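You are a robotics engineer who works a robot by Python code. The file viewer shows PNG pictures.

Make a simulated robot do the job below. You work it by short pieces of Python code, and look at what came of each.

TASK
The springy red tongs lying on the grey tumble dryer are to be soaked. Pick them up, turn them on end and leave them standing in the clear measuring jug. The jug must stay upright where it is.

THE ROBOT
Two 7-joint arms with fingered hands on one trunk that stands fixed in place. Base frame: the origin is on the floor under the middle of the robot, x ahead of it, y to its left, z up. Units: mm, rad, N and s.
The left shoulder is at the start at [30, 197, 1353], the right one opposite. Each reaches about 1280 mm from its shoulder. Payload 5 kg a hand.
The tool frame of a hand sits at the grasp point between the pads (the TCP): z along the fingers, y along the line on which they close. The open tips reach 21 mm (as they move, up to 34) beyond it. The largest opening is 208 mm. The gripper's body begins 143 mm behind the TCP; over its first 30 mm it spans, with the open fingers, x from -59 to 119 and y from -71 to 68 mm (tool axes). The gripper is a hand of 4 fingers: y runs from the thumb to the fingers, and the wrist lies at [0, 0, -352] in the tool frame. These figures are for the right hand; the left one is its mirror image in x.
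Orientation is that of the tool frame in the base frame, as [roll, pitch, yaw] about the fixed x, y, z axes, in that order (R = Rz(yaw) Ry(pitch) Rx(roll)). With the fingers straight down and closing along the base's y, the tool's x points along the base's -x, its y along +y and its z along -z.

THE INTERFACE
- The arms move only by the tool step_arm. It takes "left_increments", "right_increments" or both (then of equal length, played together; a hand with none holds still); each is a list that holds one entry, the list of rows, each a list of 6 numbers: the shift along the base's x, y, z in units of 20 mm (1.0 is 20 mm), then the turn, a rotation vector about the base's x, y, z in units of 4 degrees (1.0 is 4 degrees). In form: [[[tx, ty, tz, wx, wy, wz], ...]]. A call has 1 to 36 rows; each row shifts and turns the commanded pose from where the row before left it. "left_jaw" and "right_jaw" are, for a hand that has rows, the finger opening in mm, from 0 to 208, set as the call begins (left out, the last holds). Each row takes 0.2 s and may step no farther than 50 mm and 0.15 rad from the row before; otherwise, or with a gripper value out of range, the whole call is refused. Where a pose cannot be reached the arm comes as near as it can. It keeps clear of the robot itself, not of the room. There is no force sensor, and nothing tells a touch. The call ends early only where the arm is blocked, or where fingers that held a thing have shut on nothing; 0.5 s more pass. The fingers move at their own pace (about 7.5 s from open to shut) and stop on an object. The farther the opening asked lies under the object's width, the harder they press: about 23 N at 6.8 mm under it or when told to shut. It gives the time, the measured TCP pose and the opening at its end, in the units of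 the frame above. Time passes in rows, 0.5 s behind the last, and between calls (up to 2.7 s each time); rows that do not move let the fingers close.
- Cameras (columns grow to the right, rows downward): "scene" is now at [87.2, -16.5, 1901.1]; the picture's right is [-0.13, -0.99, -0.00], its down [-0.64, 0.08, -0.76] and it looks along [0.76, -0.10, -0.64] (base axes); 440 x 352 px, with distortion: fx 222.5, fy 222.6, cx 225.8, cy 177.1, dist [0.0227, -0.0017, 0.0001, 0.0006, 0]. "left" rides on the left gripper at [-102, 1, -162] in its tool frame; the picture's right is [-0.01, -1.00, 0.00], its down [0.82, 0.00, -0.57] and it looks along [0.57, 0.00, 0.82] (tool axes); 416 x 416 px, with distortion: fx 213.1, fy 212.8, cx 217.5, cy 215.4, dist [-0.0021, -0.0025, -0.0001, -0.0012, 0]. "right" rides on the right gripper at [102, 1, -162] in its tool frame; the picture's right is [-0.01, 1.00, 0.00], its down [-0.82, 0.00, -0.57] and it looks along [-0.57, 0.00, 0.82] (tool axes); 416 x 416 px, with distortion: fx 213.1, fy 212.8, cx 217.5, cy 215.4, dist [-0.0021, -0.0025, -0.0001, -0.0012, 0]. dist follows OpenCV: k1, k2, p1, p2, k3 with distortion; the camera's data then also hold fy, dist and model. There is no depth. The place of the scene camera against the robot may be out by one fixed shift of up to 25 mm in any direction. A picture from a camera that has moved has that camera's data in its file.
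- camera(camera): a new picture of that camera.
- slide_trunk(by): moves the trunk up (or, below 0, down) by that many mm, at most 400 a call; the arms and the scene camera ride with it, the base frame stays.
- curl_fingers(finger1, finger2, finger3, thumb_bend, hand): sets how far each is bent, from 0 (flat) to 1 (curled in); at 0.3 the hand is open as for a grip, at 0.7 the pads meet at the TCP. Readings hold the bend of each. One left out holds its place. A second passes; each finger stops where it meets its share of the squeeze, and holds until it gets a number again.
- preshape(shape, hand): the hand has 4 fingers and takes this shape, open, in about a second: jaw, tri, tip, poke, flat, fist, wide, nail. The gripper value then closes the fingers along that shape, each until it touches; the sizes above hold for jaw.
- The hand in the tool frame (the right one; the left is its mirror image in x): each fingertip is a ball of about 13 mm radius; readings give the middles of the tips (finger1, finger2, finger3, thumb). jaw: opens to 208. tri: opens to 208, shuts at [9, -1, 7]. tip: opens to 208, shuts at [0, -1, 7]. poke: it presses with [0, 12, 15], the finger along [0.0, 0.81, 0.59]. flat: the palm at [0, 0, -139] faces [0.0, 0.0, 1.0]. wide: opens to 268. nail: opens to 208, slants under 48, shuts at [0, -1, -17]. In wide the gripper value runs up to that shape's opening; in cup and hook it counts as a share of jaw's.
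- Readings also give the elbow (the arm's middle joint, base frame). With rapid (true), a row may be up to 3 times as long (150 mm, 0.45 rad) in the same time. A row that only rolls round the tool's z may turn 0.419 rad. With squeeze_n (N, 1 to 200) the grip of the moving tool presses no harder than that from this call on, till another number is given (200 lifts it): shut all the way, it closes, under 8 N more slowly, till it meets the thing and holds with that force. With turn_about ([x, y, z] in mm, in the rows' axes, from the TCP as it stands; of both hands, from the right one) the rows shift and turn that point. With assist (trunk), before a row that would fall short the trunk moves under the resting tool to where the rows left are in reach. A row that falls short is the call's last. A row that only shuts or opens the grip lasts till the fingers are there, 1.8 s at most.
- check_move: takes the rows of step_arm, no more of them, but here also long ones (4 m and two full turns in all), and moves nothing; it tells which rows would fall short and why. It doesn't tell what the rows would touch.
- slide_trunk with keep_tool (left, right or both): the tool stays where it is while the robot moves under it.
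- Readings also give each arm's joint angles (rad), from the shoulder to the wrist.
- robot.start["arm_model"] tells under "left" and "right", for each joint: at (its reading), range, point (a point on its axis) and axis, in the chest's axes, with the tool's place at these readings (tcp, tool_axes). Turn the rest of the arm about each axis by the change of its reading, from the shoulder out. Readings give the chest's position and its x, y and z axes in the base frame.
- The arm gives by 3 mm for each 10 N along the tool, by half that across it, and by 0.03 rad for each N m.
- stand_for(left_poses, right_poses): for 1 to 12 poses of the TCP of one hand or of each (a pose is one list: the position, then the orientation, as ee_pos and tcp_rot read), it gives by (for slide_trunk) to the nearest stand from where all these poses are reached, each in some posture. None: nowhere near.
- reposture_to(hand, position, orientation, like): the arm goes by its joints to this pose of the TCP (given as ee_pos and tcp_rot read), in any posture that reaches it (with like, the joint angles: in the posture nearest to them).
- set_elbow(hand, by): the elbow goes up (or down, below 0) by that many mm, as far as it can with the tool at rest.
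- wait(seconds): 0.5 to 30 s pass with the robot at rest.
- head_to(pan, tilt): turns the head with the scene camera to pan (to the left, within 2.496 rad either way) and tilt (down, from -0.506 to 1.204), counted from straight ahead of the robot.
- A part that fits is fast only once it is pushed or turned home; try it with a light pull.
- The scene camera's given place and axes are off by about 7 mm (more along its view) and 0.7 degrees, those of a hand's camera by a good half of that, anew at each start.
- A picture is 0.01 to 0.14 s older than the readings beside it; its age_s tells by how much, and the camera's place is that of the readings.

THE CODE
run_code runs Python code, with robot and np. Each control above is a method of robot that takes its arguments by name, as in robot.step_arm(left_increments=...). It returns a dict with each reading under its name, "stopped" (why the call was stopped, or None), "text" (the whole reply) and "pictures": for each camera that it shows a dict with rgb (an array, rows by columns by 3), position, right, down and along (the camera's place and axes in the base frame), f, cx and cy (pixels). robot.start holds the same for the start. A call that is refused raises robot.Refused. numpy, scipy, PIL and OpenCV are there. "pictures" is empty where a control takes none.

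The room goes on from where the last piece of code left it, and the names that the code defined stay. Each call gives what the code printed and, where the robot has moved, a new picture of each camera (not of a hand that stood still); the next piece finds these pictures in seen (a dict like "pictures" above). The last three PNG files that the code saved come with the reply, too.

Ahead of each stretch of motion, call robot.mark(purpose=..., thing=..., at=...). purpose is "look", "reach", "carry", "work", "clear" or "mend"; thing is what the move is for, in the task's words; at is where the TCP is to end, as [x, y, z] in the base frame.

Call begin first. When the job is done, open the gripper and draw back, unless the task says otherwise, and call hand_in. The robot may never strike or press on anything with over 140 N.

Request:
begin()

```text
The code runs in /workdir/runs/start0.
time: 0.0
left_ee_pos: [698.6, 107.6, 1137.0]
left_tcp_rot: [3.141, -0.002, -3.141]
left_gripper_width: 207.9
left_shape: jaw
left_bend: [0.3, 0.3, 0.3, 0.3]
left_fingertips: [[-37.1, 116.7, 8.9], [-0.7, 117.3, 8.2], [37.4, 116.6, 8.3], [0.3, -119.8, 6.0]]
left_joint angles: [-0.243, 0.63, -0.066, 1.663, -0.379, 0.949, 1.997]
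left_elbow: [338.0, 250.7, 1717.9]
right_ee_pos: [627.2, -502.7, 1137.6]
right_tcp_rot: [-3.141, -0.001, -3.138]
right_gripper_width: 207.8
right_shape: jaw
right_bend: [0.3, 0.3, 0.3, 0.3]
right_fingertips: [[37.0, 115.9, 8.3], [0.3, 116.2, 9.3], [-36.7, 115.6, 9.3], [0.0, -118.9, 5.7]]
right_joint angles: [0.367, 0.415, -0.021, 1.679, -0.391, 0.946, -1.742]
right_elbow: [248.7, -420.6, 1715.9]
trunk travel left (down, up): [-205.0, 285.0]
chest position: [4.5, -2.9, 1350.9]
chest axes: [[1.0, 0.0004, -0.004], [-0.0004, 1.0, 0.0012], [0.004, -0.0012, 1.0]]
head pan, tilt: [-0.129, 0.696]
at 0 s; pictures: scene, right, left
```

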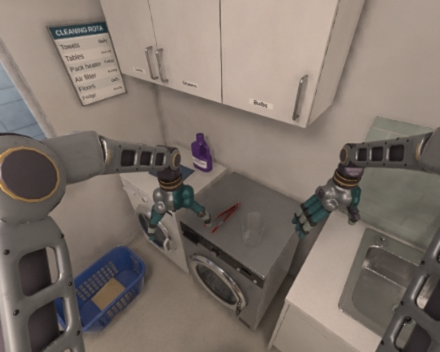

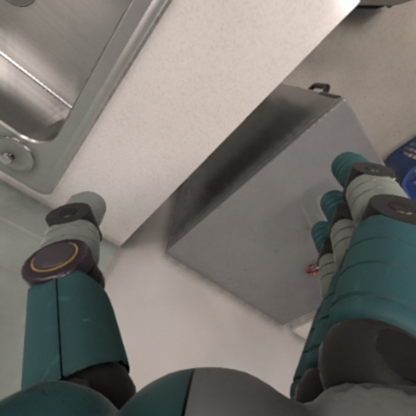

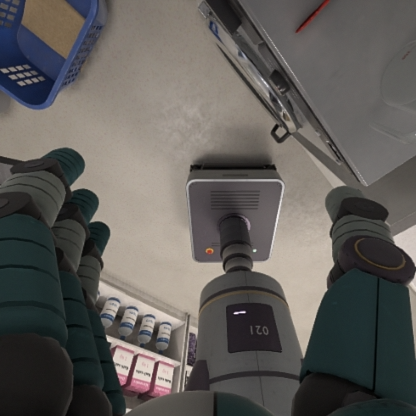

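```python
import numpy as np, cv2
from PIL import Image
s=robot.start
print(s.keys())
for k,v in s['pictures'].items():
    print(k,{a:b for a,b in v.items() if a!='rgb'})
print(s['arm_model'])
def crop(p,box,sc,name):
    im=Image.fromarray(p['rgb'] if isinstance(p,dict) else p).crop(box)
    im=im.resize((im.width*sc,im.height*sc),Image.BICUBIC); im.save(name)
crop(s['pictures']['scene'],(170,160,310,300),7,'a.png')
crop(s['pictures']['scene'],(0,0,440,352),3,'b.png')
crop(s['pictures']['left'],(216,0,416,200),5,'c.png')
```

```text
dict_keys(['stopped', 'text', 'time', 'left_ee_pos', 'left_tcp_rot', 'left_gripper_width', 'left_shape', 'left_bend', 'left_fingertips', 'left_joint angles', 'left_elbow', 'right_ee_pos', 'right_tcp_rot', 'right_gripper_width', 'right_shape', 'right_bend', 'right_fingertips', 'right_joint angles', 'right_elbow', 'trunk travel left (down, up)', 'chest position', 'chest axes', 'head pan, tilt', 'pictures', 'arm_model'])
scene {'position': array([  87.2,  -16.5, 1901.1]), 'right': array([-1.284e-01, -9.917e-01, -7.000e-04]), 'down': array([-0.6389,  0.0832, -0.7648]), 'along': array([ 0.7585, -0.0978, -0.6443]), 'f': 222.5, 'cx': 225.8, 'cy': 177.1, 'fy': 222.6, 'dist': array([ 0.0227, -0.0017,  0.0001,  0.0006,  0.    ]), 'model': 'radial', 'age_s': 0.025}
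right {'position': array([ 523.7, -502.1, 1300.7]), 'right': array([2.6e-03, 1.0e+00, 9.0e-04]), 'down': array([ 0.821 , -0.0026,  0.5709]), 'along': array([ 5.709e-01, -7.000e-04, -8.210e-01]), 'f': 213.1, 'cx': 217.5, 'cy': 215.4, 'fy': 212.8, 'dist': array([-0.0021, -0.0025, -0.0001, -0.0012,  0.    ]), 'model': 'radial', 'age_s': 0.019}
left {'position': array([ 801.7,  108.4, 1298.8]), 'right': array([ 0.0043, -1.    , -0.    ]), 'down': array([-0.8196, -0.0035,  0.573 ]), 'along': array([-0.573 , -0.0024, -0.8196]), 'f': 213.1, 'cx': 217.5, 'cy': 215.4, 'fy': 212.8, 'dist': array([-0.0021, -0.0025, -0.0001, -0.0012,  0.    ]), 'model': 'radial', 'age_s': 0.044}
{'left': {'at': [-0.24295, 0.63006, -0.06597, 1.66347, -0.37839, 0.94894, 1.99666], 'range': [[-2.25147, 2.25147], [-1.46608, 2.05949], [-2.56563, 2.56563], [0.03491, 2.56563], [-2.86234, 2.86234], [-2.00713, 2.00713], [-3.00197, 3.00197]], 'point': [[25.3, 137.3, -165.6], [24.6, 198.5, 1.6], [106.3, 219.3, 117.8], [331.2, 253.8, 367.2], [464.0, 211.2, 318.4], [687.5, 110.2, 145.2], [688.0, 110.1, 75.2]], 'axis': [[-0.0037, 0.344, 0.939], [0.2419, 0.9114, -0.333], [-0.5687, -0.1449, -0.8097], [0.1896, 0.9348, -0.3004], [-0.7444, 0.3363, 0.5769], [0.4127, 0.9109, 0.0015], [-0.007, 0.0015, 1.0]], 'slides': [False, False, False, False, False, False, False], 'tcp': [690.0, 109.7, -207.0], 'tool_axes': [[-1.0, -0.0004, -0.007], [-0.0004, 1.0, -0.0015], [0.007, -0.0015, -1.0]]}, 'right': {'at': [0.36565, 0.41504, -0.02112, 1.67866, -0.39026, 0.94667, -1.74236], 'range': [[-2.25147, 2.25147], [-1.46608, 2.05949], [-2.56563, 2.56563], [0.03491, 2.56563], [-2.86234, 2.86234], [-2.00713, 2.00713], [-3.00197, 3.00197]], 'point': [[25.3, -134.4, -165.2], [24.6, -195.2, 2.1], [78.2, -259.6, 118.6], [239.8, -417.8, 369.4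], [373.3, -457.5, 320.1], [614.6, -499.2, 146.3], [615.1, -499.3, 76.3]], 'axis': [[0.0037, 0.3418, -0.9398], [0.3563, 0.8777, 0.3206], [0.3733, -0.4482, 0.8123], [0.3743, 0.8739, 0.3102], [0.8037, -0.1388, -0.5786], [0.1702, 0.9854, 0.0], [0.007, -0.0012, -1.0]], 'slides': [False, False, False, False, False, False, False], 'tcp': [617.1, -499.6, -205.8], 'tool_axes': [[-1.0, -0.0005, -0.007], [-0.0005, 1.0, -0.0013], [0.007, -0.0012, -1.0]]}}
at 0 s; pictures: a.png, b.png, c.png
```

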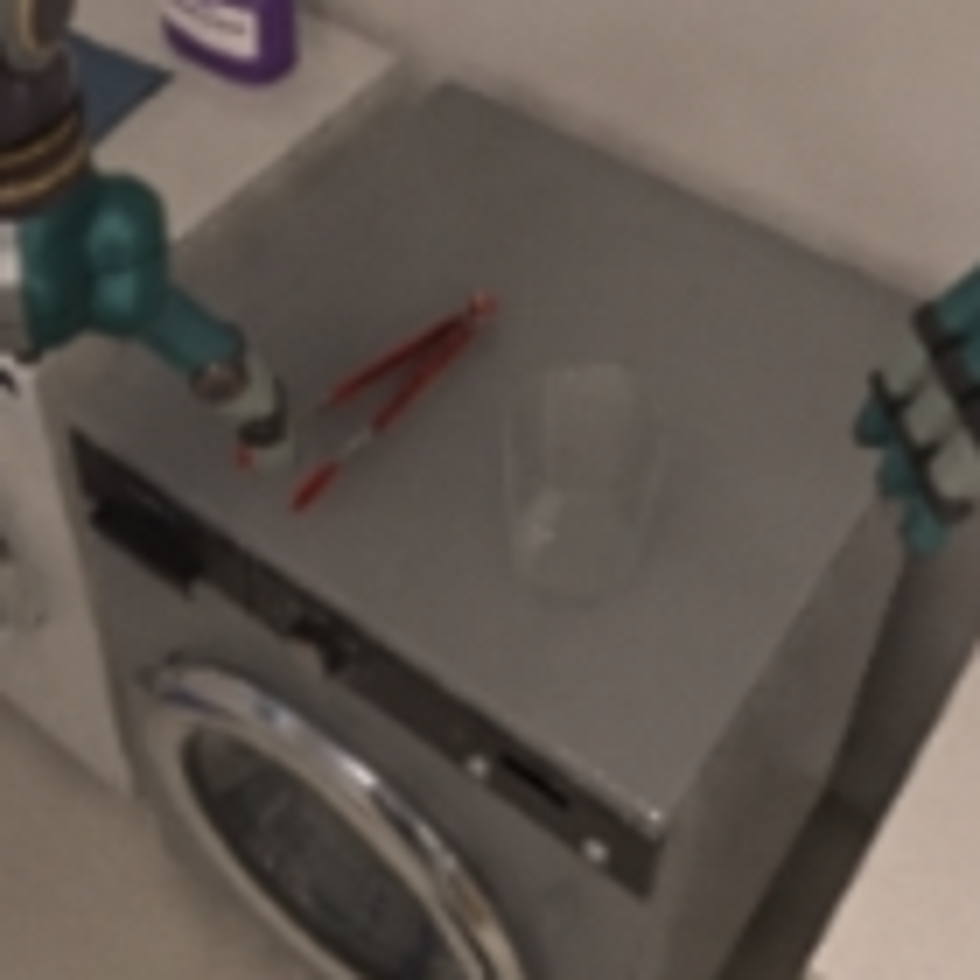

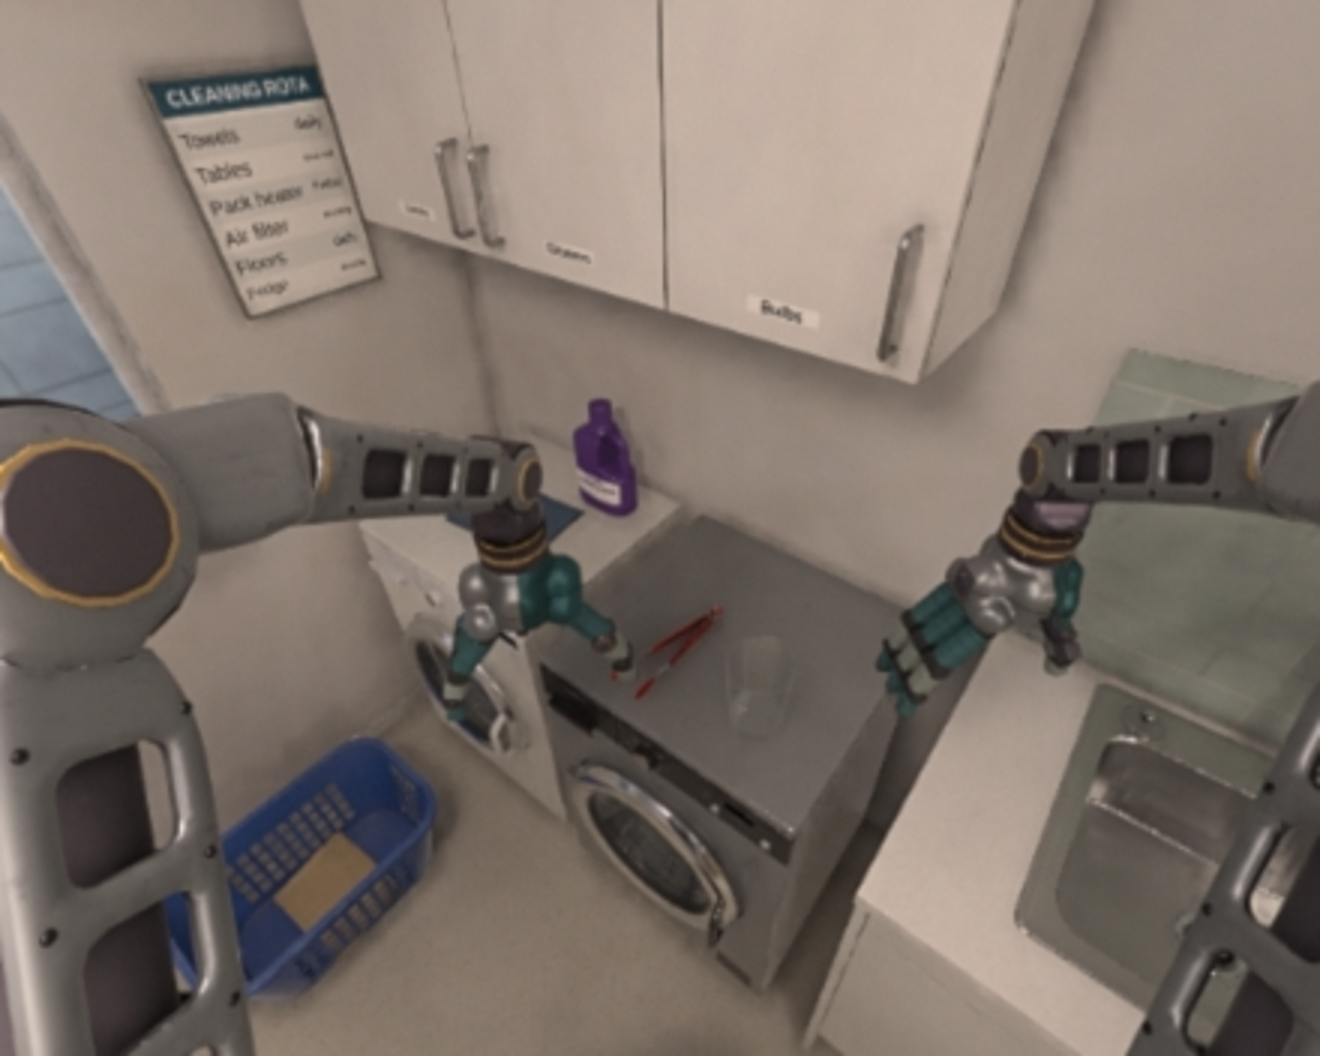

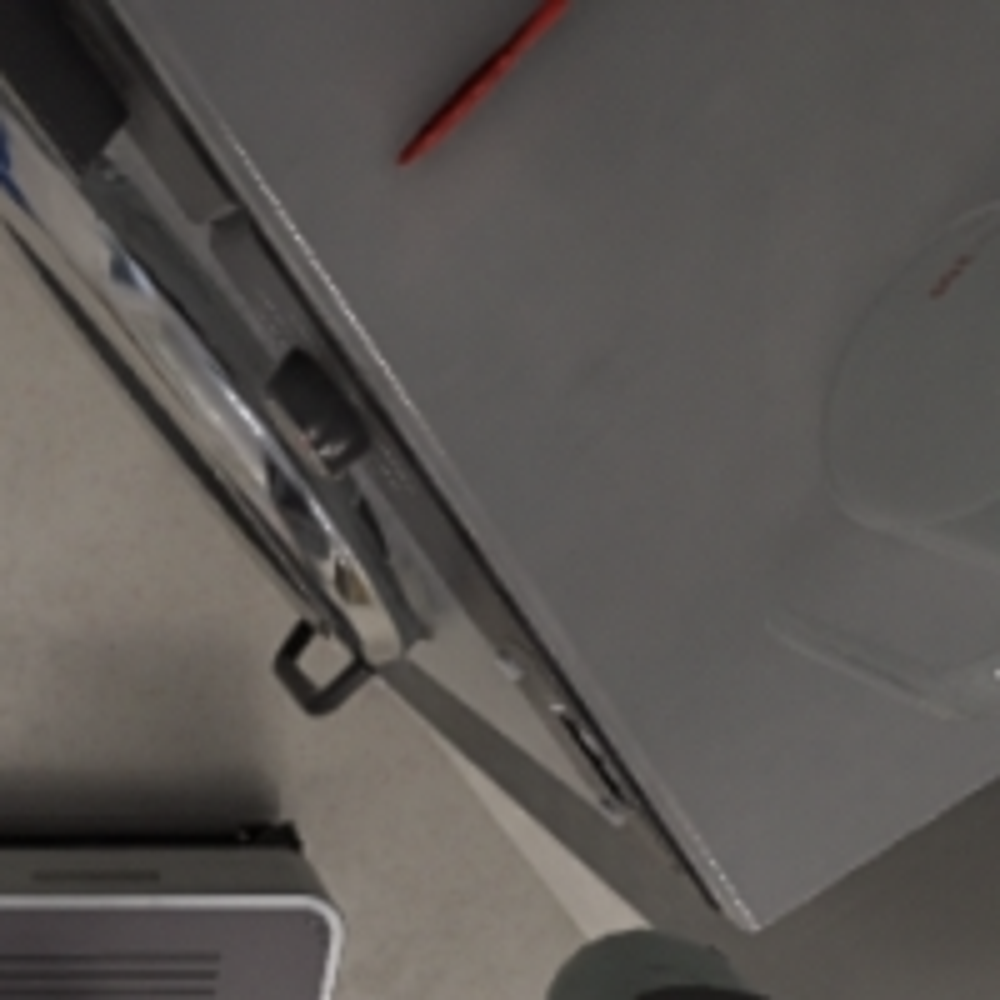

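```python
from scipy.spatial.transform import Rotation as Rot
def KD(p):
    return np.array([[p['f'],0,p['cx']],[0,p.get('fy',p['f']),p['cy']],[0,0,1.]]), np.array(p.get('dist',np.zeros(5)),float)
def ray(p,u,v):
    K,D=KD(p)
    x,y=cv2.undistortPoints(np.array([[[u,v]]],float),K,D)[0,0]
    d=x*np.array(p['right'])+y*np.array(p['down'])+np.array(p['along'])
    return np.array(p['position'],float),d/np.linalg.norm(d)
def onz(p,u,v,z):
    o,d=ray(p,u,v); return o+d*(z-o[2])/d[2]
def proj(p,P):
    K,D=KD(p); P=np.atleast_2d(np.array(P,float))
    R=np.array([p['right'],p['down'],p['along']]); Q=(P-p['position'])@R.T
    return cv2.projectPoints(Q,np.zeros(3),np.zeros(3),K,D)[0][:,0]
def tri(*rs):
    A=np.zeros((3,3));b=np.zeros(3)
    for o,d in rs:
        M=np.eye(3)-np.outer(d,d);A+=M;b+=M@o
    P=np.linalg.solve(A,b)
    return P,[float(np.linalg.norm(np.cross(P-o,d))) for o,d in rs]
def avg(cam,n=8):
    ps=[robot.camera(camera=cam)['pictures'][cam] for i in range(n)]
    p=dict(ps[-1]); p['f32']=np.mean([q['rgb'].astype(np.float32) for q in ps],0); p['rgb']=p['f32'].round().astype(np.uint8)
    return p
def zoom(p,box,sc,name,lo=None,hi=None,pts=None,lines=None,grid=10):
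    a=p.get('f32',p['rgb'].astype(np.float32))[box[1]:box[3],box[0]:box[2]]
    a=cv2.resize(a,None,fx=sc,fy=sc,interpolation=cv2.INTER_CUBIC)
    if lo is not None: a=(a-lo)/(hi-lo)*255
    a=np.ascontiguousarray(np.clip(a,0,255).astype(np.uint8))
    f=lambda u,v:(int(round((u-box[0]+.5)*sc-.5)),int(round((v-box[1]+.5)*sc-.5)))
    if grid:
        for u in range((box[0]//grid+1)*grid,box[2],grid):
            x=f(u,0)[0]; cv2.line(a,(x,0),(x,8),(255,255,0),1); cv2.putText(a,str(u),(x-12,20),0,.4,(255,255,0),1)
        for v in range((box[1]//grid+1)*grid,box[3],grid):
            y=f(0,v)[1]; cv2.line(a,(0,y),(8,y),(255,255,0),1); cv2.putText(a,str(v),(10,y+4),0,.4,(255,255,0),1)
    if pts is not None:
        for u,v in pts: cv2.circle(a,f(u,v),3,(0,255,0),1)
    if lines is not None:
        for L in lines:
            cv2.polylines(a,[np.array([f(u,v) for u,v in L])],False,(0,255,255),1)
    Image.fromarray(a).save(name)
S0=avg('scene',12);L0=avg('left');R0=avg('right')
zoom(S0,(195,190,275,255),13,'a.png',50,140)
zoom(L0,(276,0,416,200),5,'b.png',50,130)
zoom(R0,(256,170,356,300),8,'c.png',50,160)
print(robot.camera(camera='scene')['text'])
```

```text
taken
at 0 s; pictures: a.png, b.png, c.png
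```

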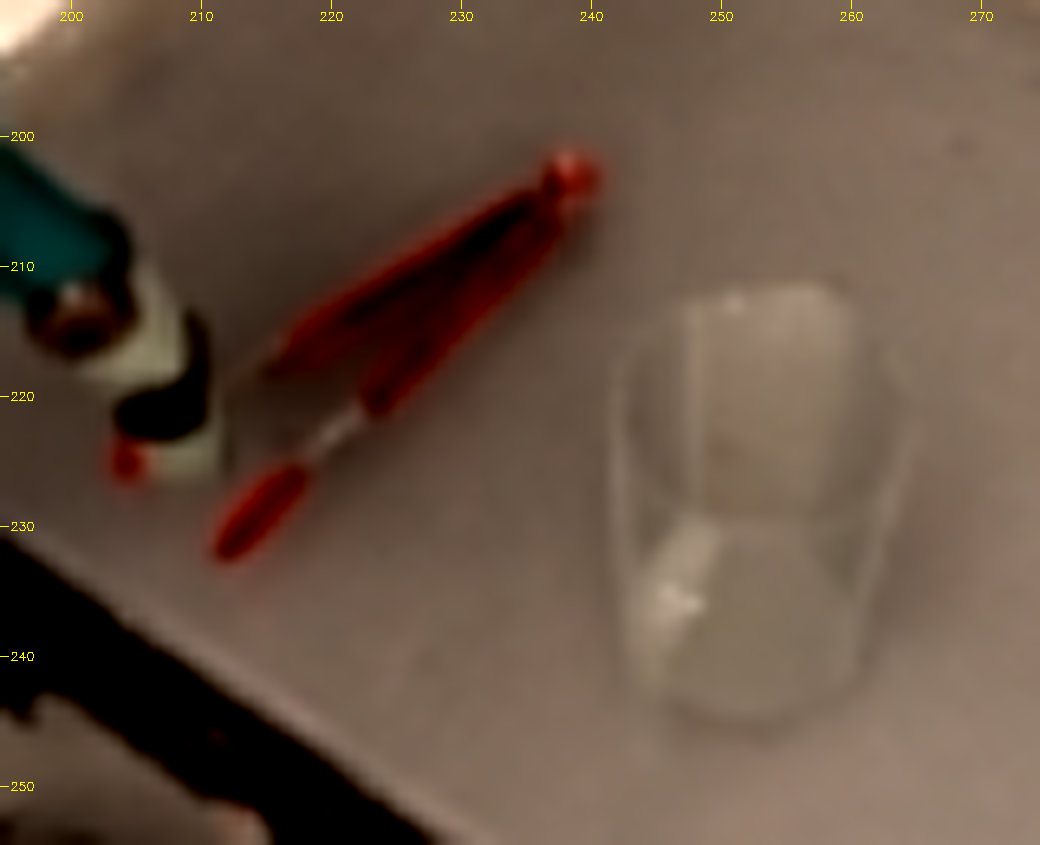

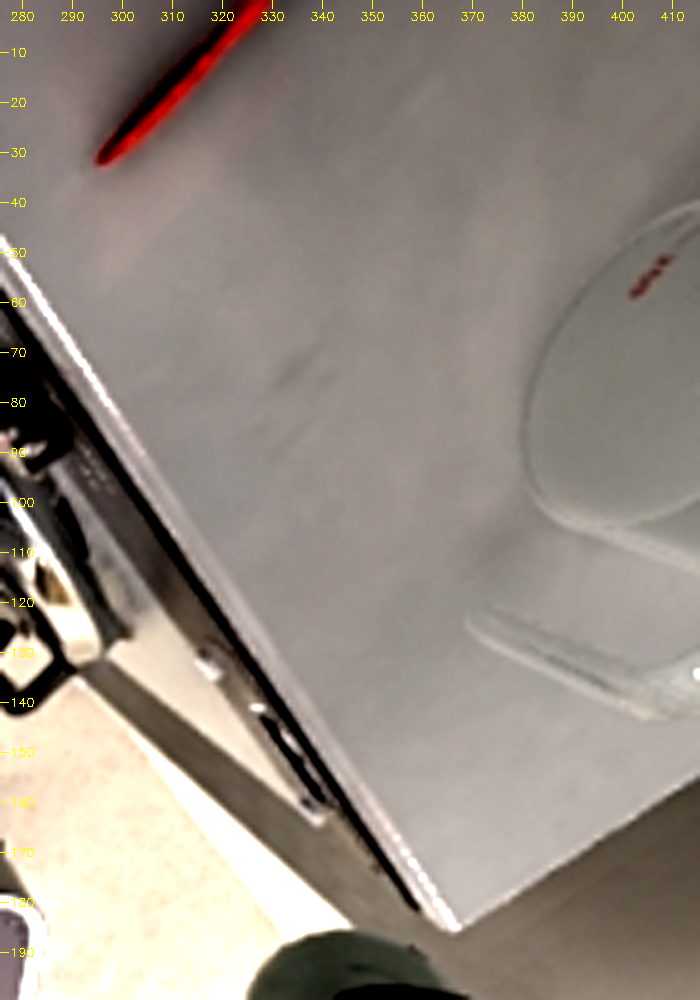

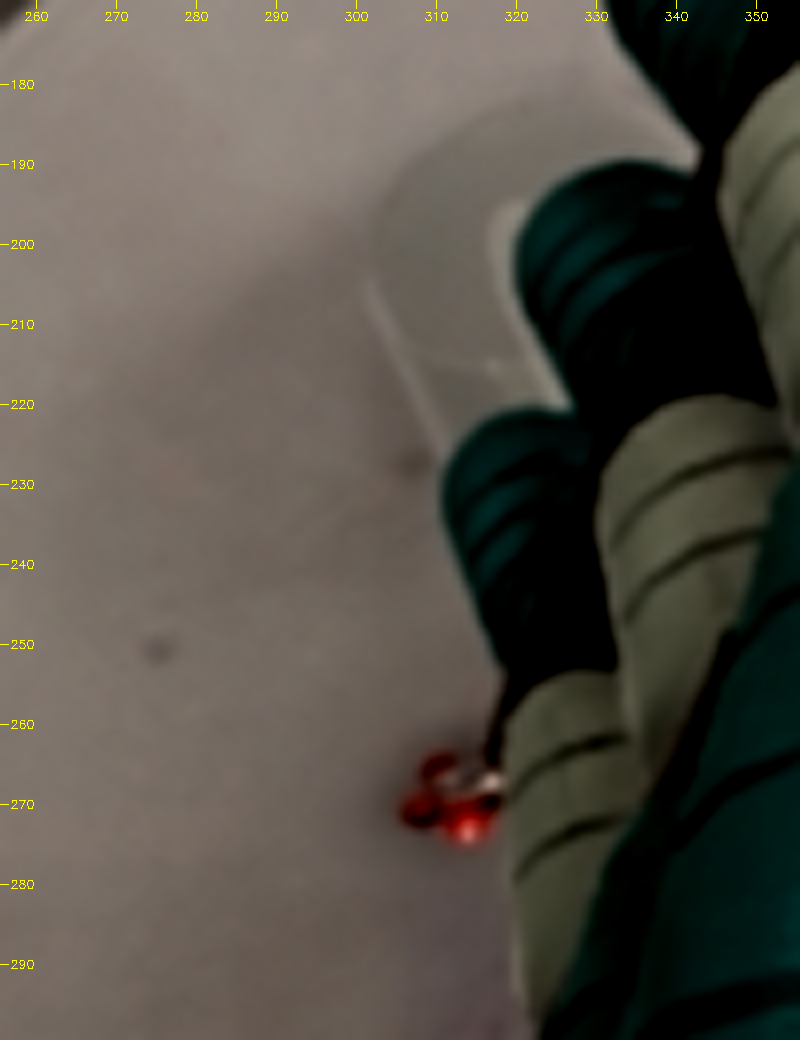

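```python
print('corner FR',tri(ray(S0,263.7,278),ray(L0,366.5,186),ray(R0,343,97.5)))
print('corner FR hands',tri(ray(L0,366.5,186),ray(R0,343,97.5)))
print('tip',tri(ray(S0,211.3,232.4),ray(L0,295.5,32)))
print('ring',tri(ray(S0,238.7,203.2),ray(R0,312,269)))
print('corner BL',tri(ray(S0,233.5,171.5),ray(R0,285,325)))
for z in (840,850,860):
    print(z,[onz(S0,*q,z).round() for q in [(263.7,278),(179.5,220),(233.5,171.5)]], onz(R0,166,250,z).round(),onz(R0,343,97.5,z).round())
z=850
print('tongs',[onz(S0,*q,z+12).round() for q in [(211.3,232.4),(203.5,225.5),(238.7,203.2),(223,221),(215,218)]])
print('jug bottom',[onz(S0,*q,z).round() for q in [(252.3,237.5),(252,245),(244,238),(260.5,238),(253,230)]])
print([onz(L0,*q,z).round() for q in [(380,85),(395,104),(390,57),(415,40),(415,98)]])
print([onz(R0,*q,z).round() for q in [(301.5,202),(317,215.5),(325,181),(308,188)]])
for zz in (980,1000,1020): print(zz,[onz(S0,*q,zz).round() for q in [(253.3,220.5),(241.5,220.5),(265,221),(253.5,211.5),(253,229.5)]])
zoom(R0,(150,60,416,350),3,'a.png',grid=20)
```

```text
corner FR (array([ 569.02993587, -259.07729278,  835.26276764]), [3.4207165527323826, 4.926647096749282, 2.1569125775846296])
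corner FR hands (array([ 568.47966975, -257.14420465,  833.37732264]), [3.1810319380980228, 3.1810319380979672])
tip (array([852.30719799, -25.62965265, 846.15735641]), [7.664275069118808, 7.664275069118934])
ring (array([1028.25074014, -218.76510071,  870.67595426]), [6.18327727092601, 6.183277270926032])
corner BL (array([1363.98802458, -237.75375747,  860.420299  ]), [3.7453351428054997, 3.745335142805323])
840 [array([ 569., -261.,  840.]), array([975., 150., 840.]), array([1395., -244.,  840.])] [ 969. -656.  840.] [ 571. -262.  840.]
850 [array([ 564., -259.,  850.]), array([967., 149., 850.]), array([1382., -242.,  850.])] [ 959. -652.  850.] [ 570. -267.  850.]
860 [array([ 560., -257.,  860.]), array([959., 147., 860.]), array([1370., -240.,  860.])] [ 949. -649.  860.] [ 569. -273.  860.]
tongs [array([845., -32., 862.]), array([898.,   9., 862.]), array([1044., -222.,  862.]), array([ 916., -107.,  862.]), array([945., -62., 862.])]
jug bottom [array([ 791., -255.,  850.]), array([ 745., -243.,  850.]), array([ 794., -209.,  850.]), array([ 782., -299.,  850.]), array([ 840., -270.,  850.])]
[array([ 777., -186.,  850.]), array([ 747., -228.,  850.]), array([ 818., -185.,  850.]), array([ 841., -216.,  850.]), array([ 757., -261.,  850.])]
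[array([ 797., -295.,  850.]), array([ 838., -245.,  850.]), array([ 741., -253.,  850.]), array([ 759., -288.,  850.])]
980 [array([ 805., -253.,  980.]), array([ 813., -192.,  980.]), array([ 794., -313.,  980.]), array([ 865., -268.,  980.]), array([ 750., -239.,  980.])]
1000 [array([ 789., -248., 1000.]), array([ 797., -189., 1000.]), array([ 779., -306., 1000.]), array([ 848., -263., 1000.]), array([ 735., -234., 1000.])]
1020 [array([ 774., -243., 1020.]), array([ 781., -185., 1020.]), array([ 763., -300., 1020.]), array([ 831., -257., 1020.]), array([ 721., -230., 1020.])]
at 0 s; pictures: a.png
```

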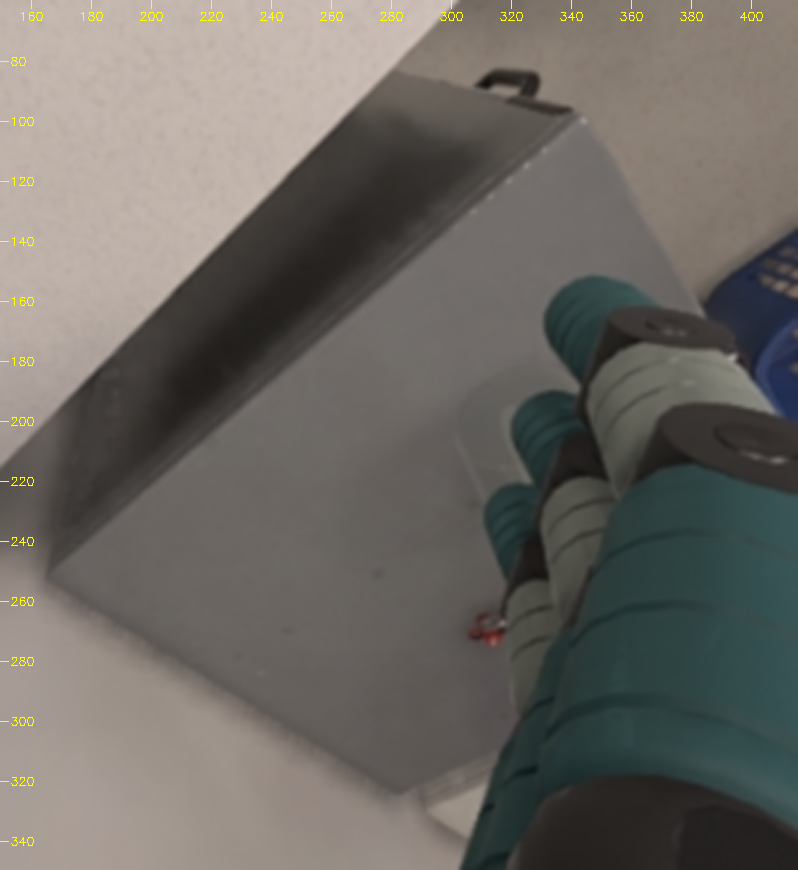

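```python
from scipy.optimize import least_squares
np.set_printoptions(precision=3,suppress=True,linewidth=150)
n=np.array([.707,-.707,0])
for dw in (1150,1200):
    o,d=ray(S0,332,103); P=o+d*(dw-n@o)/(n@d); F=onz(S0,306,127,P[2]); G=onz(S0,122,73,P[2])
    print('cupboard',dw,P.round(),F.round(),G.round(),n@F,n@G)
AM=robot.start['arm_model']
def fk(hand,q,chest=None,pts=False):
    m=AM[hand]; R=np.eye(3); t=np.zeros(3); P=[]
    for i in range(7):
        a=np.array(m['axis'][i]);p=np.array(m['point'][i])
        P.append(R@p+t)
        Ri=Rot.from_rotvec(a/np.linalg.norm(a)*(q[i]-m['at'][i])).as_matrix()
        t=t+R@(p-Ri@p); R=R@Ri
    C=np.array(s['chest axes']).T; c=np.array(s['chest position']) if chest is None else np.array(chest)
    pos=C@(R@np.array(m['tcp'])+t)+c; Rt=C@R@np.array(m['tool_axes']).T
    if pts: return pos,Rt,np.array(P)@C.T+c
    return pos,Rt
print(fk('right',s['right_joint angles']))
for q4 in (0.035,0.1,0.2,0.3,0.4,0.5,0.6):
    q=list(AM['right']['at']);q[3]=q4;P=fk('right',q,pts=True)[2];print(q4,np.linalg.norm(P[5]-P[1]))
def frame(x,z):
    z=np.array(z,float);z/=np.linalg.norm(z);x=np.array(x,float);x=x-z*(x@z);x/=np.linalg.norm(x);return np.array([x,np.cross(z,x),z]).T
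def rpy(R): return Rot.from_matrix(R).as_euler('xyz')
ax=np.array([-.61,.79,0]);lat=np.array([.79,.61,0])
for sg in (1,-1):
  for ss in (65,85):
    for lean in (0,5,8,11,14):
        p=np.array([1035,-220,875])+ss*ax
        R=frame(sg*ax,np.array([0,0,-1])+np.tan(np.radians(lean))*lat)
        r=robot.stand_for(right_poses=[list(p)+list(rpy(R))]);print(sg,ss,lean,r['text'][:150])
```

```text
cupboard 1150 [1008. -619. 1504.] [ 805. -413. 1504.] [1616.  426. 1504.] 861.1276894039822 841.2309199293525
cupboard 1200 [1050. -647. 1486.] [ 839. -431. 1486.] [1687.  447. 1486.] 897.7127838343717 876.892030738426
(array([ 620.571, -502.835, 1141.681]), array([[-1.   ,  0.   ,  0.003],
       [ 0.   ,  1.   , -0.001],
       [-0.003, -0.001, -1.   ]]))
0.035 921.4393103396893
0.1 923.2285294049304
0.2 924.0798516037039
0.3 922.625099348882
0.4 918.8679259142275
0.5 912.8177672455568
0.6 904.4898196437891
1 65 0 by: None
1 65 5 by: None
1 65 8 by: None
1 65 11 by: None
1 65 14 by: None
1 85 0 by: None
1 85 5 by: None
1 85 8 by: None
1 85 11 by: None
1 85 14 by: None
-1 65 0 by: None
-1 65 5 by: None
-1 65 8 by: None
-1 65 11 by: None
-1 65 14 by: None
-1 85 0 by: None
-1 85 5 by: None
-1 85 8 by: None
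-1 85 11 by: None
-1 85 14 by: None
at 0 s; pictures: scene
```

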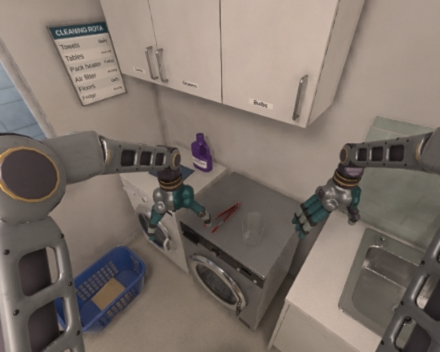

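```python
import time
t0=time.time()
for sg in (1,-1):
    for x in (800,850,880,900,920,940):
        R=frame(sg*ax,[0,0,-1]); r=robot.stand_for(right_poses=[[x,-165,875]+list(rpy(R))]);print(sg,x,r['text'][:150])
for lean in (10,15,20,25,30):
    R=frame(ax,[np.tan(np.radians(lean)),0,-1]); r=robot.stand_for(right_poses=[[990,-165,875]+list(rpy(R))]);print(lean,r['text'][:150])
print(time.time()-t0)
def rows_between(p0,R0,p1,R1,n):
    d=(np.array(p1)-p0)/20/n; w=np.degrees(Rot.from_matrix(R1@R0.T).as_rotvec())/4/n
    return [list(map(float,np.r_[d,w]))]*n
pr=np.array(s['right_ee_pos']);Rr=Rot.from_euler('xyz',s['right_tcp_rot']).as_matrix()
for lean in (0,8,12,16):
    R=frame(ax,[np.tan(np.radians(lean)),0,-1])
    print(lean,robot.check_move(right_increments=[rows_between(pr,Rr,[990,-165,875],R,20)])['text'])
```

```text
1 800 by: -100.0
1 850 by: -100.0
1 880 by: -100.0
1 900 by: -100.0
1 920 by: None
1 940 by: None
-1 800 by: -100.0
-1 850 by: -100.0
-1 880 by: -100.0
-1 900 by: -100.0
-1 920 by: None
-1 940 by: None
10 by: None
15 by: -100.0
20 by: -100.0
25 by: -100.0
30 by: -100.0
3.4147844314575195
0 right hand would fall short: row 19, 20 (row 19: the arm is stretched; short by 29.0 mm and 0.052 rad; no clear posture reaches the last pose from here; it does with the tool turned by [0.314, -0.419, 0.0] rad about the base axes; with assist the robot looks for a place from which the rows are in reach)
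right fingertips at the last pose, as now bent (base frame): [[1057.0, -63.0, 869.0], [1079.0, -93.0, 869.0], [1102.0, -122.0, 869.0], [892.0, -236.0, 872.0]]
8 every row is in reach
right fingertips at the last pose, as now bent (base frame): [[1058.0, -64.0, 878.0], [1080.0, -93.0, 881.0], [1102.0, -123.0, 885.0], [894.0, -235.0, 859.0]]
12 every row is in reach
right fingertips at the last pose, as now bent (base frame): [[1058.0, -64.0, 884.0], [1080.0, -94.0, 888.0], [1101.0, -123.0, 893.0], [895.0, -235.0, 852.0]]
16 every row is in reach
right fingertips at the last pose, as now bent (base frame): [[1058.0, -65.0, 888.0], [1079.0, -94.0, 895.0], [1100.0, -124.0, 901.0], [897.0, -234.0, 846.0]]
at 0 s; pictures: scene
```

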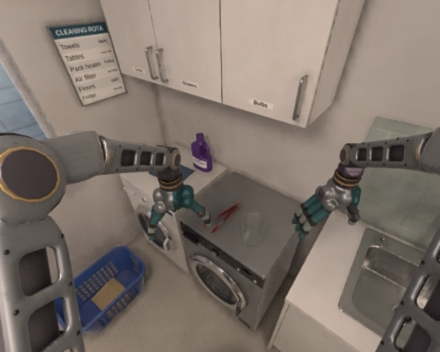

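```python
print('counter back corner',tri(ray(S0,333.5,209.5),ray(R0,121,246)))
P=tri(ray(S0,333.5,209.5),ray(R0,121,246))[0];print(n@P)
print('counter front corner',tri(ray(S0,286,298.5),ray(R0,359,2)))
zoom(S0,(270,60,380,230),6,'a.png')
from scipy.interpolate import CubicSpline, PchipInterpolator
from scipy.spatial.transform import RotationSpline, Slerp
def pose(r,h='right'): return np.array(r[h+'_ee_pos'],float),Rot.from_euler('xyz',r[h+'_tcp_rot']).as_matrix()
def path(keys,nrows,ease=True,ts=None):
    P=np.array([k[0] for k in keys],float);Rs=Rot.from_matrix([k[1] for k in keys])
    if ts is None:
        d=[max(np.linalg.norm(P[i+1]-P[i]),330*(Rs[i+1]*Rs[i].inv()).magnitude(),1e-3) for i in range(len(P)-1)]
        ts=np.r_[0,np.cumsum(d)]
    ts=np.array(ts,float)/ts[-1]
    v=np.ones(nrows)
    if ease and nrows>=4:
        k=min(3,nrows//2); r=np.arange(1,k+1)/(k+1); v[:k]=r; v[-k:]=r[::-1]
    u=np.r_[0,np.cumsum(v)/v.sum()].clip(0,1)
    if len(P)==2: Q=P[0]+u[:,None]*(P[1]-P[0]);RR=Slerp(ts,Rs)(u)
    else:
        Q=PchipInterpolator(ts,P)(u)
        rv=(Rs*Rs[0].inv()).as_rotvec(); RR=Rot.from_rotvec(PchipInterpolator(ts,rv)(u))*Rs[0]
    rows=[list(map(float,np.r_[(Q[i+1]-Q[i])/20,np.degrees((RR[i+1]*RR[i].inv()).as_rotvec())/4])) for i in range(nrows)]
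    return rows,Q,RR.as_matrix()
def az(d): return np.array([np.cos(np.radians(d)),np.sin(np.radians(d)),0])
W1=(np.array([800,-325,1085.]),frame(az(152),[np.tan(np.radians(9)),0,-1]))
rows,Q,RR=path([(pr,Rr),W1],9)
for q,R in zip(Q,RR):
    w=q-352*R[:,2];print(q.round(),w.round(),(n@w).round())
print(robot.check_move(right_increments=[rows])['text'])
def camat(p,R):
    c=dict(R0);c['position']=p+R@np.array([102,1,-162.]);c['right']=R@np.array([0,1.,0]);c['down']=R@np.array([-.82,0,-.572]);c['along']=R@np.array([-.572,0,.82]);return c
print(proj(camat(*W1),[[791,-245,850],[791,-245,1000],[731,-245,1000],[848,-28,860],[898,9,860],[1035,-220,860]]))
```

```text
counter back corner (array([ 816.156, -695.151,  988.158]), [1.4769178060021813, 1.476917806002478])
1068.4938226998456
counter front corner (array([ 447.153, -314.129,  905.375]), [4.264645251241828, 4.264645251241805])
[ 627. -503. 1138.] [ 628. -502. 1490.] 799.0
[ 634. -495. 1135.] [ 632. -496. 1487.] 798.0
[ 649. -480. 1131.] [ 642. -482. 1483.] 795.0
[ 670. -458. 1124.] [ 657. -461. 1476.] 790.0
[ 699. -429. 1116.] [ 676. -432. 1467.] 784.0
[ 728. -399. 1107.] [ 696. -402. 1457.] 776.0
[ 757. -369. 1098.] [ 715. -372. 1448.] 769.0
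[ 778. -347. 1092.] [ 730. -349. 1440.] 763.0
[ 793. -332. 1087.] [ 740. -333. 1435.] 759.0
[ 800. -325. 1085.] [ 745. -325. 1433.] 756.0
every row is in reach
right fingertips at the last pose, as now bent (base frame): [[822.0, -204.0, 1082.0], [854.0, -222.0, 1087.0], [886.0, -239.0, 1092.0], [743.0, -428.0, 1072.0]]
[[247.703  85.593]
 [272.916 118.206]
 [252.134  56.805]
 [401.237  44.814]
 [425.251  66.883]
 [300.38  190.389]]
at 0 s; pictures: scene, a.png
```

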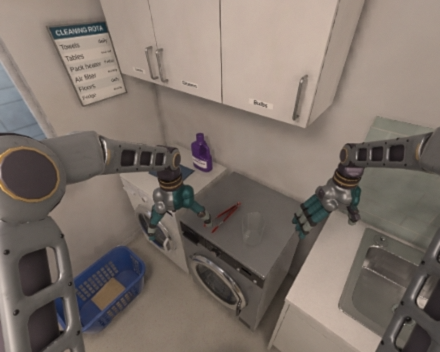

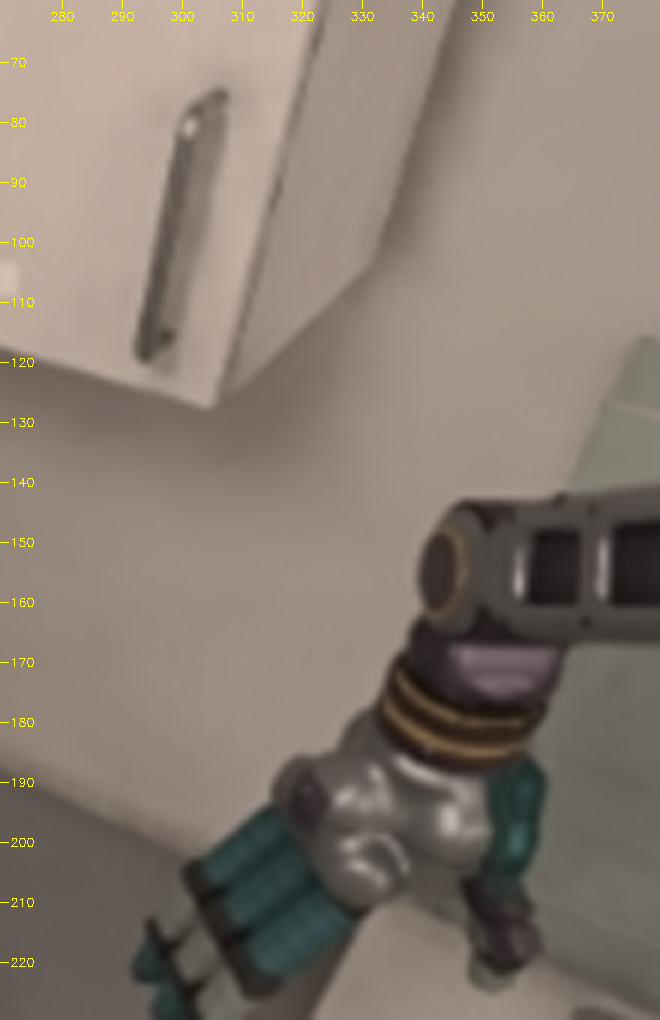

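```python
W1=(np.array([815,-295,1085.]),frame(az(150),[np.tan(np.radians(9)),0,-1]))
rows,Q,RR=path([(pr,Rr),W1],11)
robot.mark(purpose='reach',thing='red tongs',at=[992,-167,872])
r1=robot.step_arm(right_increments=[rows],right_jaw=76)
print(r1['text'])
R1=avg('right');S1=avg('scene')
zoom(R1,(0,0,416,416),2,'a.png',grid=20)
zoom(R1,(160,0,416,230),4,'b.png',50,150,grid=20)
```

```text
time: 3.4
left_ee_pos: [698.8, 107.9, 1137.2]
left_tcp_rot: [3.141, -0.002, -3.141]
left_gripper_width: 207.9
left_shape: jaw
left_bend: [0.3, 0.3, 0.3, 0.3]
left_fingertips: [[-37.1, 116.7, 8.9], [-0.7, 117.3, 8.2], [37.4, 116.6, 8.3], [0.3, -119.8, 6.0]]
left_joint angles: [-0.244, 0.63, -0.066, 1.663, -0.379, 0.951, 1.998]
left_elbow: [338.6, 250.6, 1717.9]
right_ee_pos: [813.3, -292.4, 1087.2]
right_tcp_rot: [3.063, 0.137, 2.606]
right_gripper_width: 75.3
right_shape: jaw
right_bend: [0.56, 0.56, 0.56, 0.55]
right_fingertips: [[36.7, 49.7, 7.9], [0.3, 49.9, 7.0], [-37.3, 50.4, 8.0], [-0.3, -52.9, 5.8]]
right_joint angles: [0.007, 0.702, -0.113, 1.496, -0.372, 0.782, -0.911]
right_elbow: [373.0, -317.8, 1668.5]
right joints allow a turn about the tool's z of: [4.887, -2.443]
trunk travel left (down, up): [-205.0, 285.0]
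chest position: [6.4, -1.3, 1351.9]
chest axes: [[1.0, 0.0001, -0.0044], [-0.0001, 1.0, 0.0005], [0.0044, -0.0005, 1.0]]
head pan, tilt: [-0.129, 0.696]
at 3 s; pictures: scene, right, a.png, b.png
```

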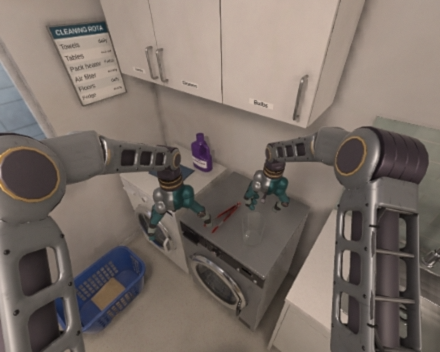

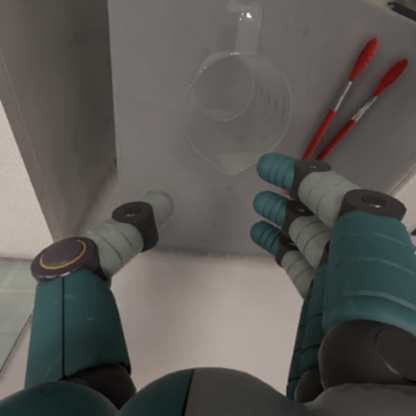

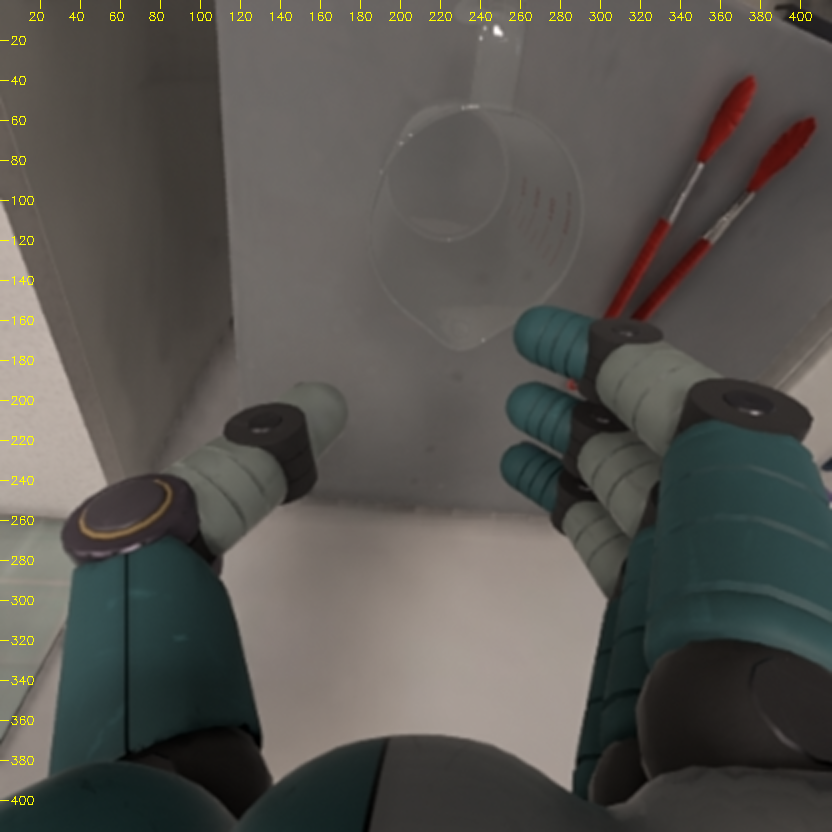

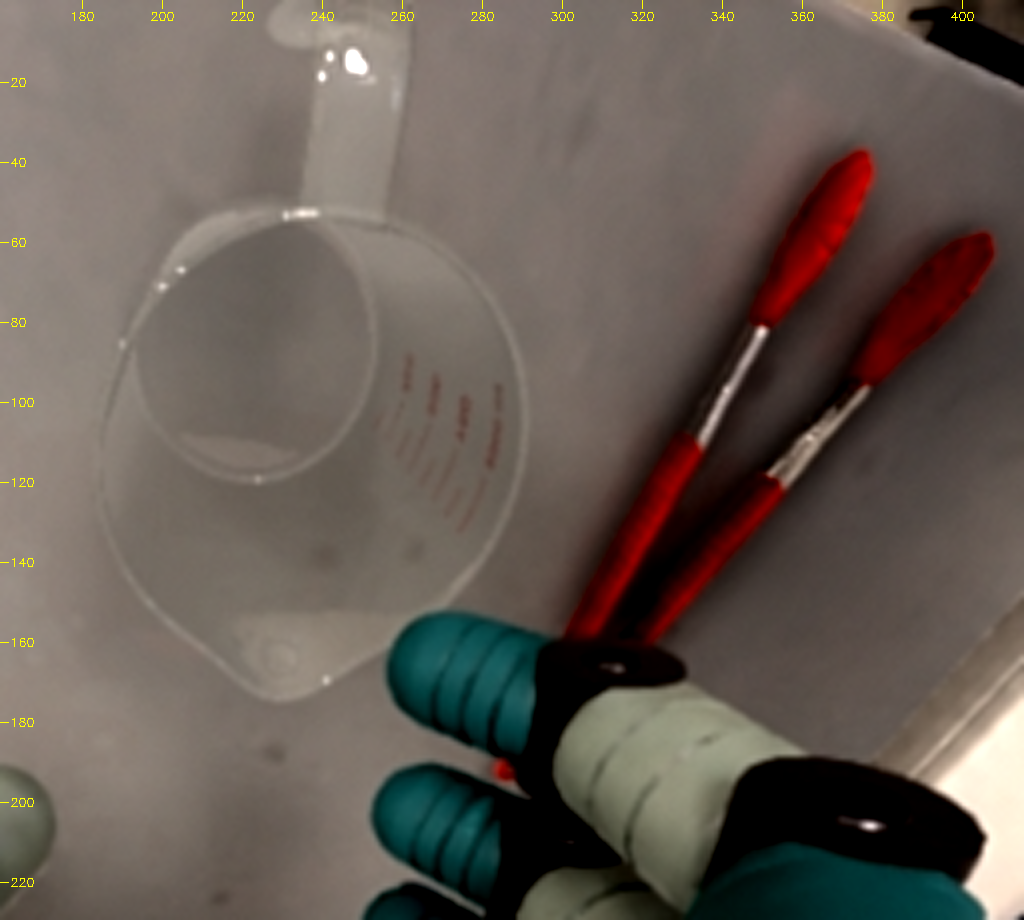

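```python
print({k:v for k,v in R1.items() if k not in('rgb','f32')})
p1,Rm1=pose(r1);print(Rm1.T@(R1['position']-p1),Rm1.T@R1['right'],Rm1.T@R1['along'])
print(Rr.T@(R0['position']-pr),Rr.T@R0['right'],Rr.T@R0['along'])
for z in (845,):
    print([onz(R0,*q,z).round() for q in [(275.3,250.7),(307,227.5),(245.3,269.7)]])
    print([onz(R1,*q,z).round() for q in [(227.7,187.5),(214,224),(240.5,138),(263,137)]])
    print([onz(S0,*q,z).round() for q in [(268.4,200.7),(258,210.5)]])
print('stain',tri(ray(R0,275.3,250.7),ray(R1,227.7,187.5)))
print('tip',tri(ray(R1,375.5,37),ray(L0,295.5,32)),tri(ray(R1,375.5,37),ray(S0,211.3,232.4)))
print('ring',tri(ray(R1,285,192),ray(R0,308,270.5)))
ft=np.array(r1['right_fingertips'])@Rm1.T+p1
print(proj(R1,ft),proj(S1,ft))
def circ(c,r,R=np.eye(3),k=48):
    a=np.linspace(0,2*np.pi,k);return np.array(c)+r*(np.outer(np.cos(a),R[:,0])+np.outer(np.sin(a),R[:,1]))
def ball(p,c,r):
    d=c-p['position'];return proj(p,circ(c,r,frame([0.3,0.2,1],d)))
zoom(R1,(130,140,330,270),5,'a.png',lines=[ball(R1,c,13) for c in ft])
zoom(S1,(195,170,300,255),10,'b.png',30,150,lines=[ball(S1,c,13) for c in ft])
zoom(R1,(175,40,305,185),7,'c.png',80,135)
```

```text
{'position': array([ 701.2, -240. , 1234.2]), 'right': array([0.503, 0.861, 0.078]), 'down': array([ 0.609, -0.417,  0.674]), 'along': array([ 0.613, -0.292, -0.734]), 'f': 213.1, 'cx': 217.5, 'cy': 215.4, 'fy': 212.8, 'dist': array([-0.002, -0.003, -0.   , -0.001,  0.   ]), 'model': 'radial', 'age_s': 0.033}
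[ 101.915    0.643 -162.893] [-0.004  1.     0.001] [-0.569 -0.003  0.822]
[ 103.66     0.875 -162.997] [-0.006  1.    -0.001] [-0.572 -0.002  0.82 ]
[array([ 968., -332.,  845.]), array([ 881., -259.,  845.]), array([1051., -415.,  845.])]
[array([ 966., -333.,  845.]), array([1047., -418.,  845.]), array([ 880., -259.,  845.]), array([ 901., -222.,  845.])]
[array([1057., -422.,  845.]), array([ 984., -335.,  845.])]
stain (array([ 965.098, -333.033,  847.166]), [0.6713839187113549, 0.671383918711443])
tip (array([849.678, -19.003, 843.771]), [0.22706494978846378, 0.2270649497882637]) (array([841.148, -32.194, 867.264]), [0.20432629812887998, 0.20432629812892783])
ring (array([1032.634, -227.265,  865.188]), [0.4125156813393813, 0.4125156813388739])
[[276.829 162.941]
 [271.231 201.034]
 [266.437 231.867]
 [160.162 202.596]] [[250.408 207.757]
 [252.736 202.029]
 [254.952 196.543]
 [272.729 208.833]]
at 3 s; pictures: a.png, b.png, c.png
```

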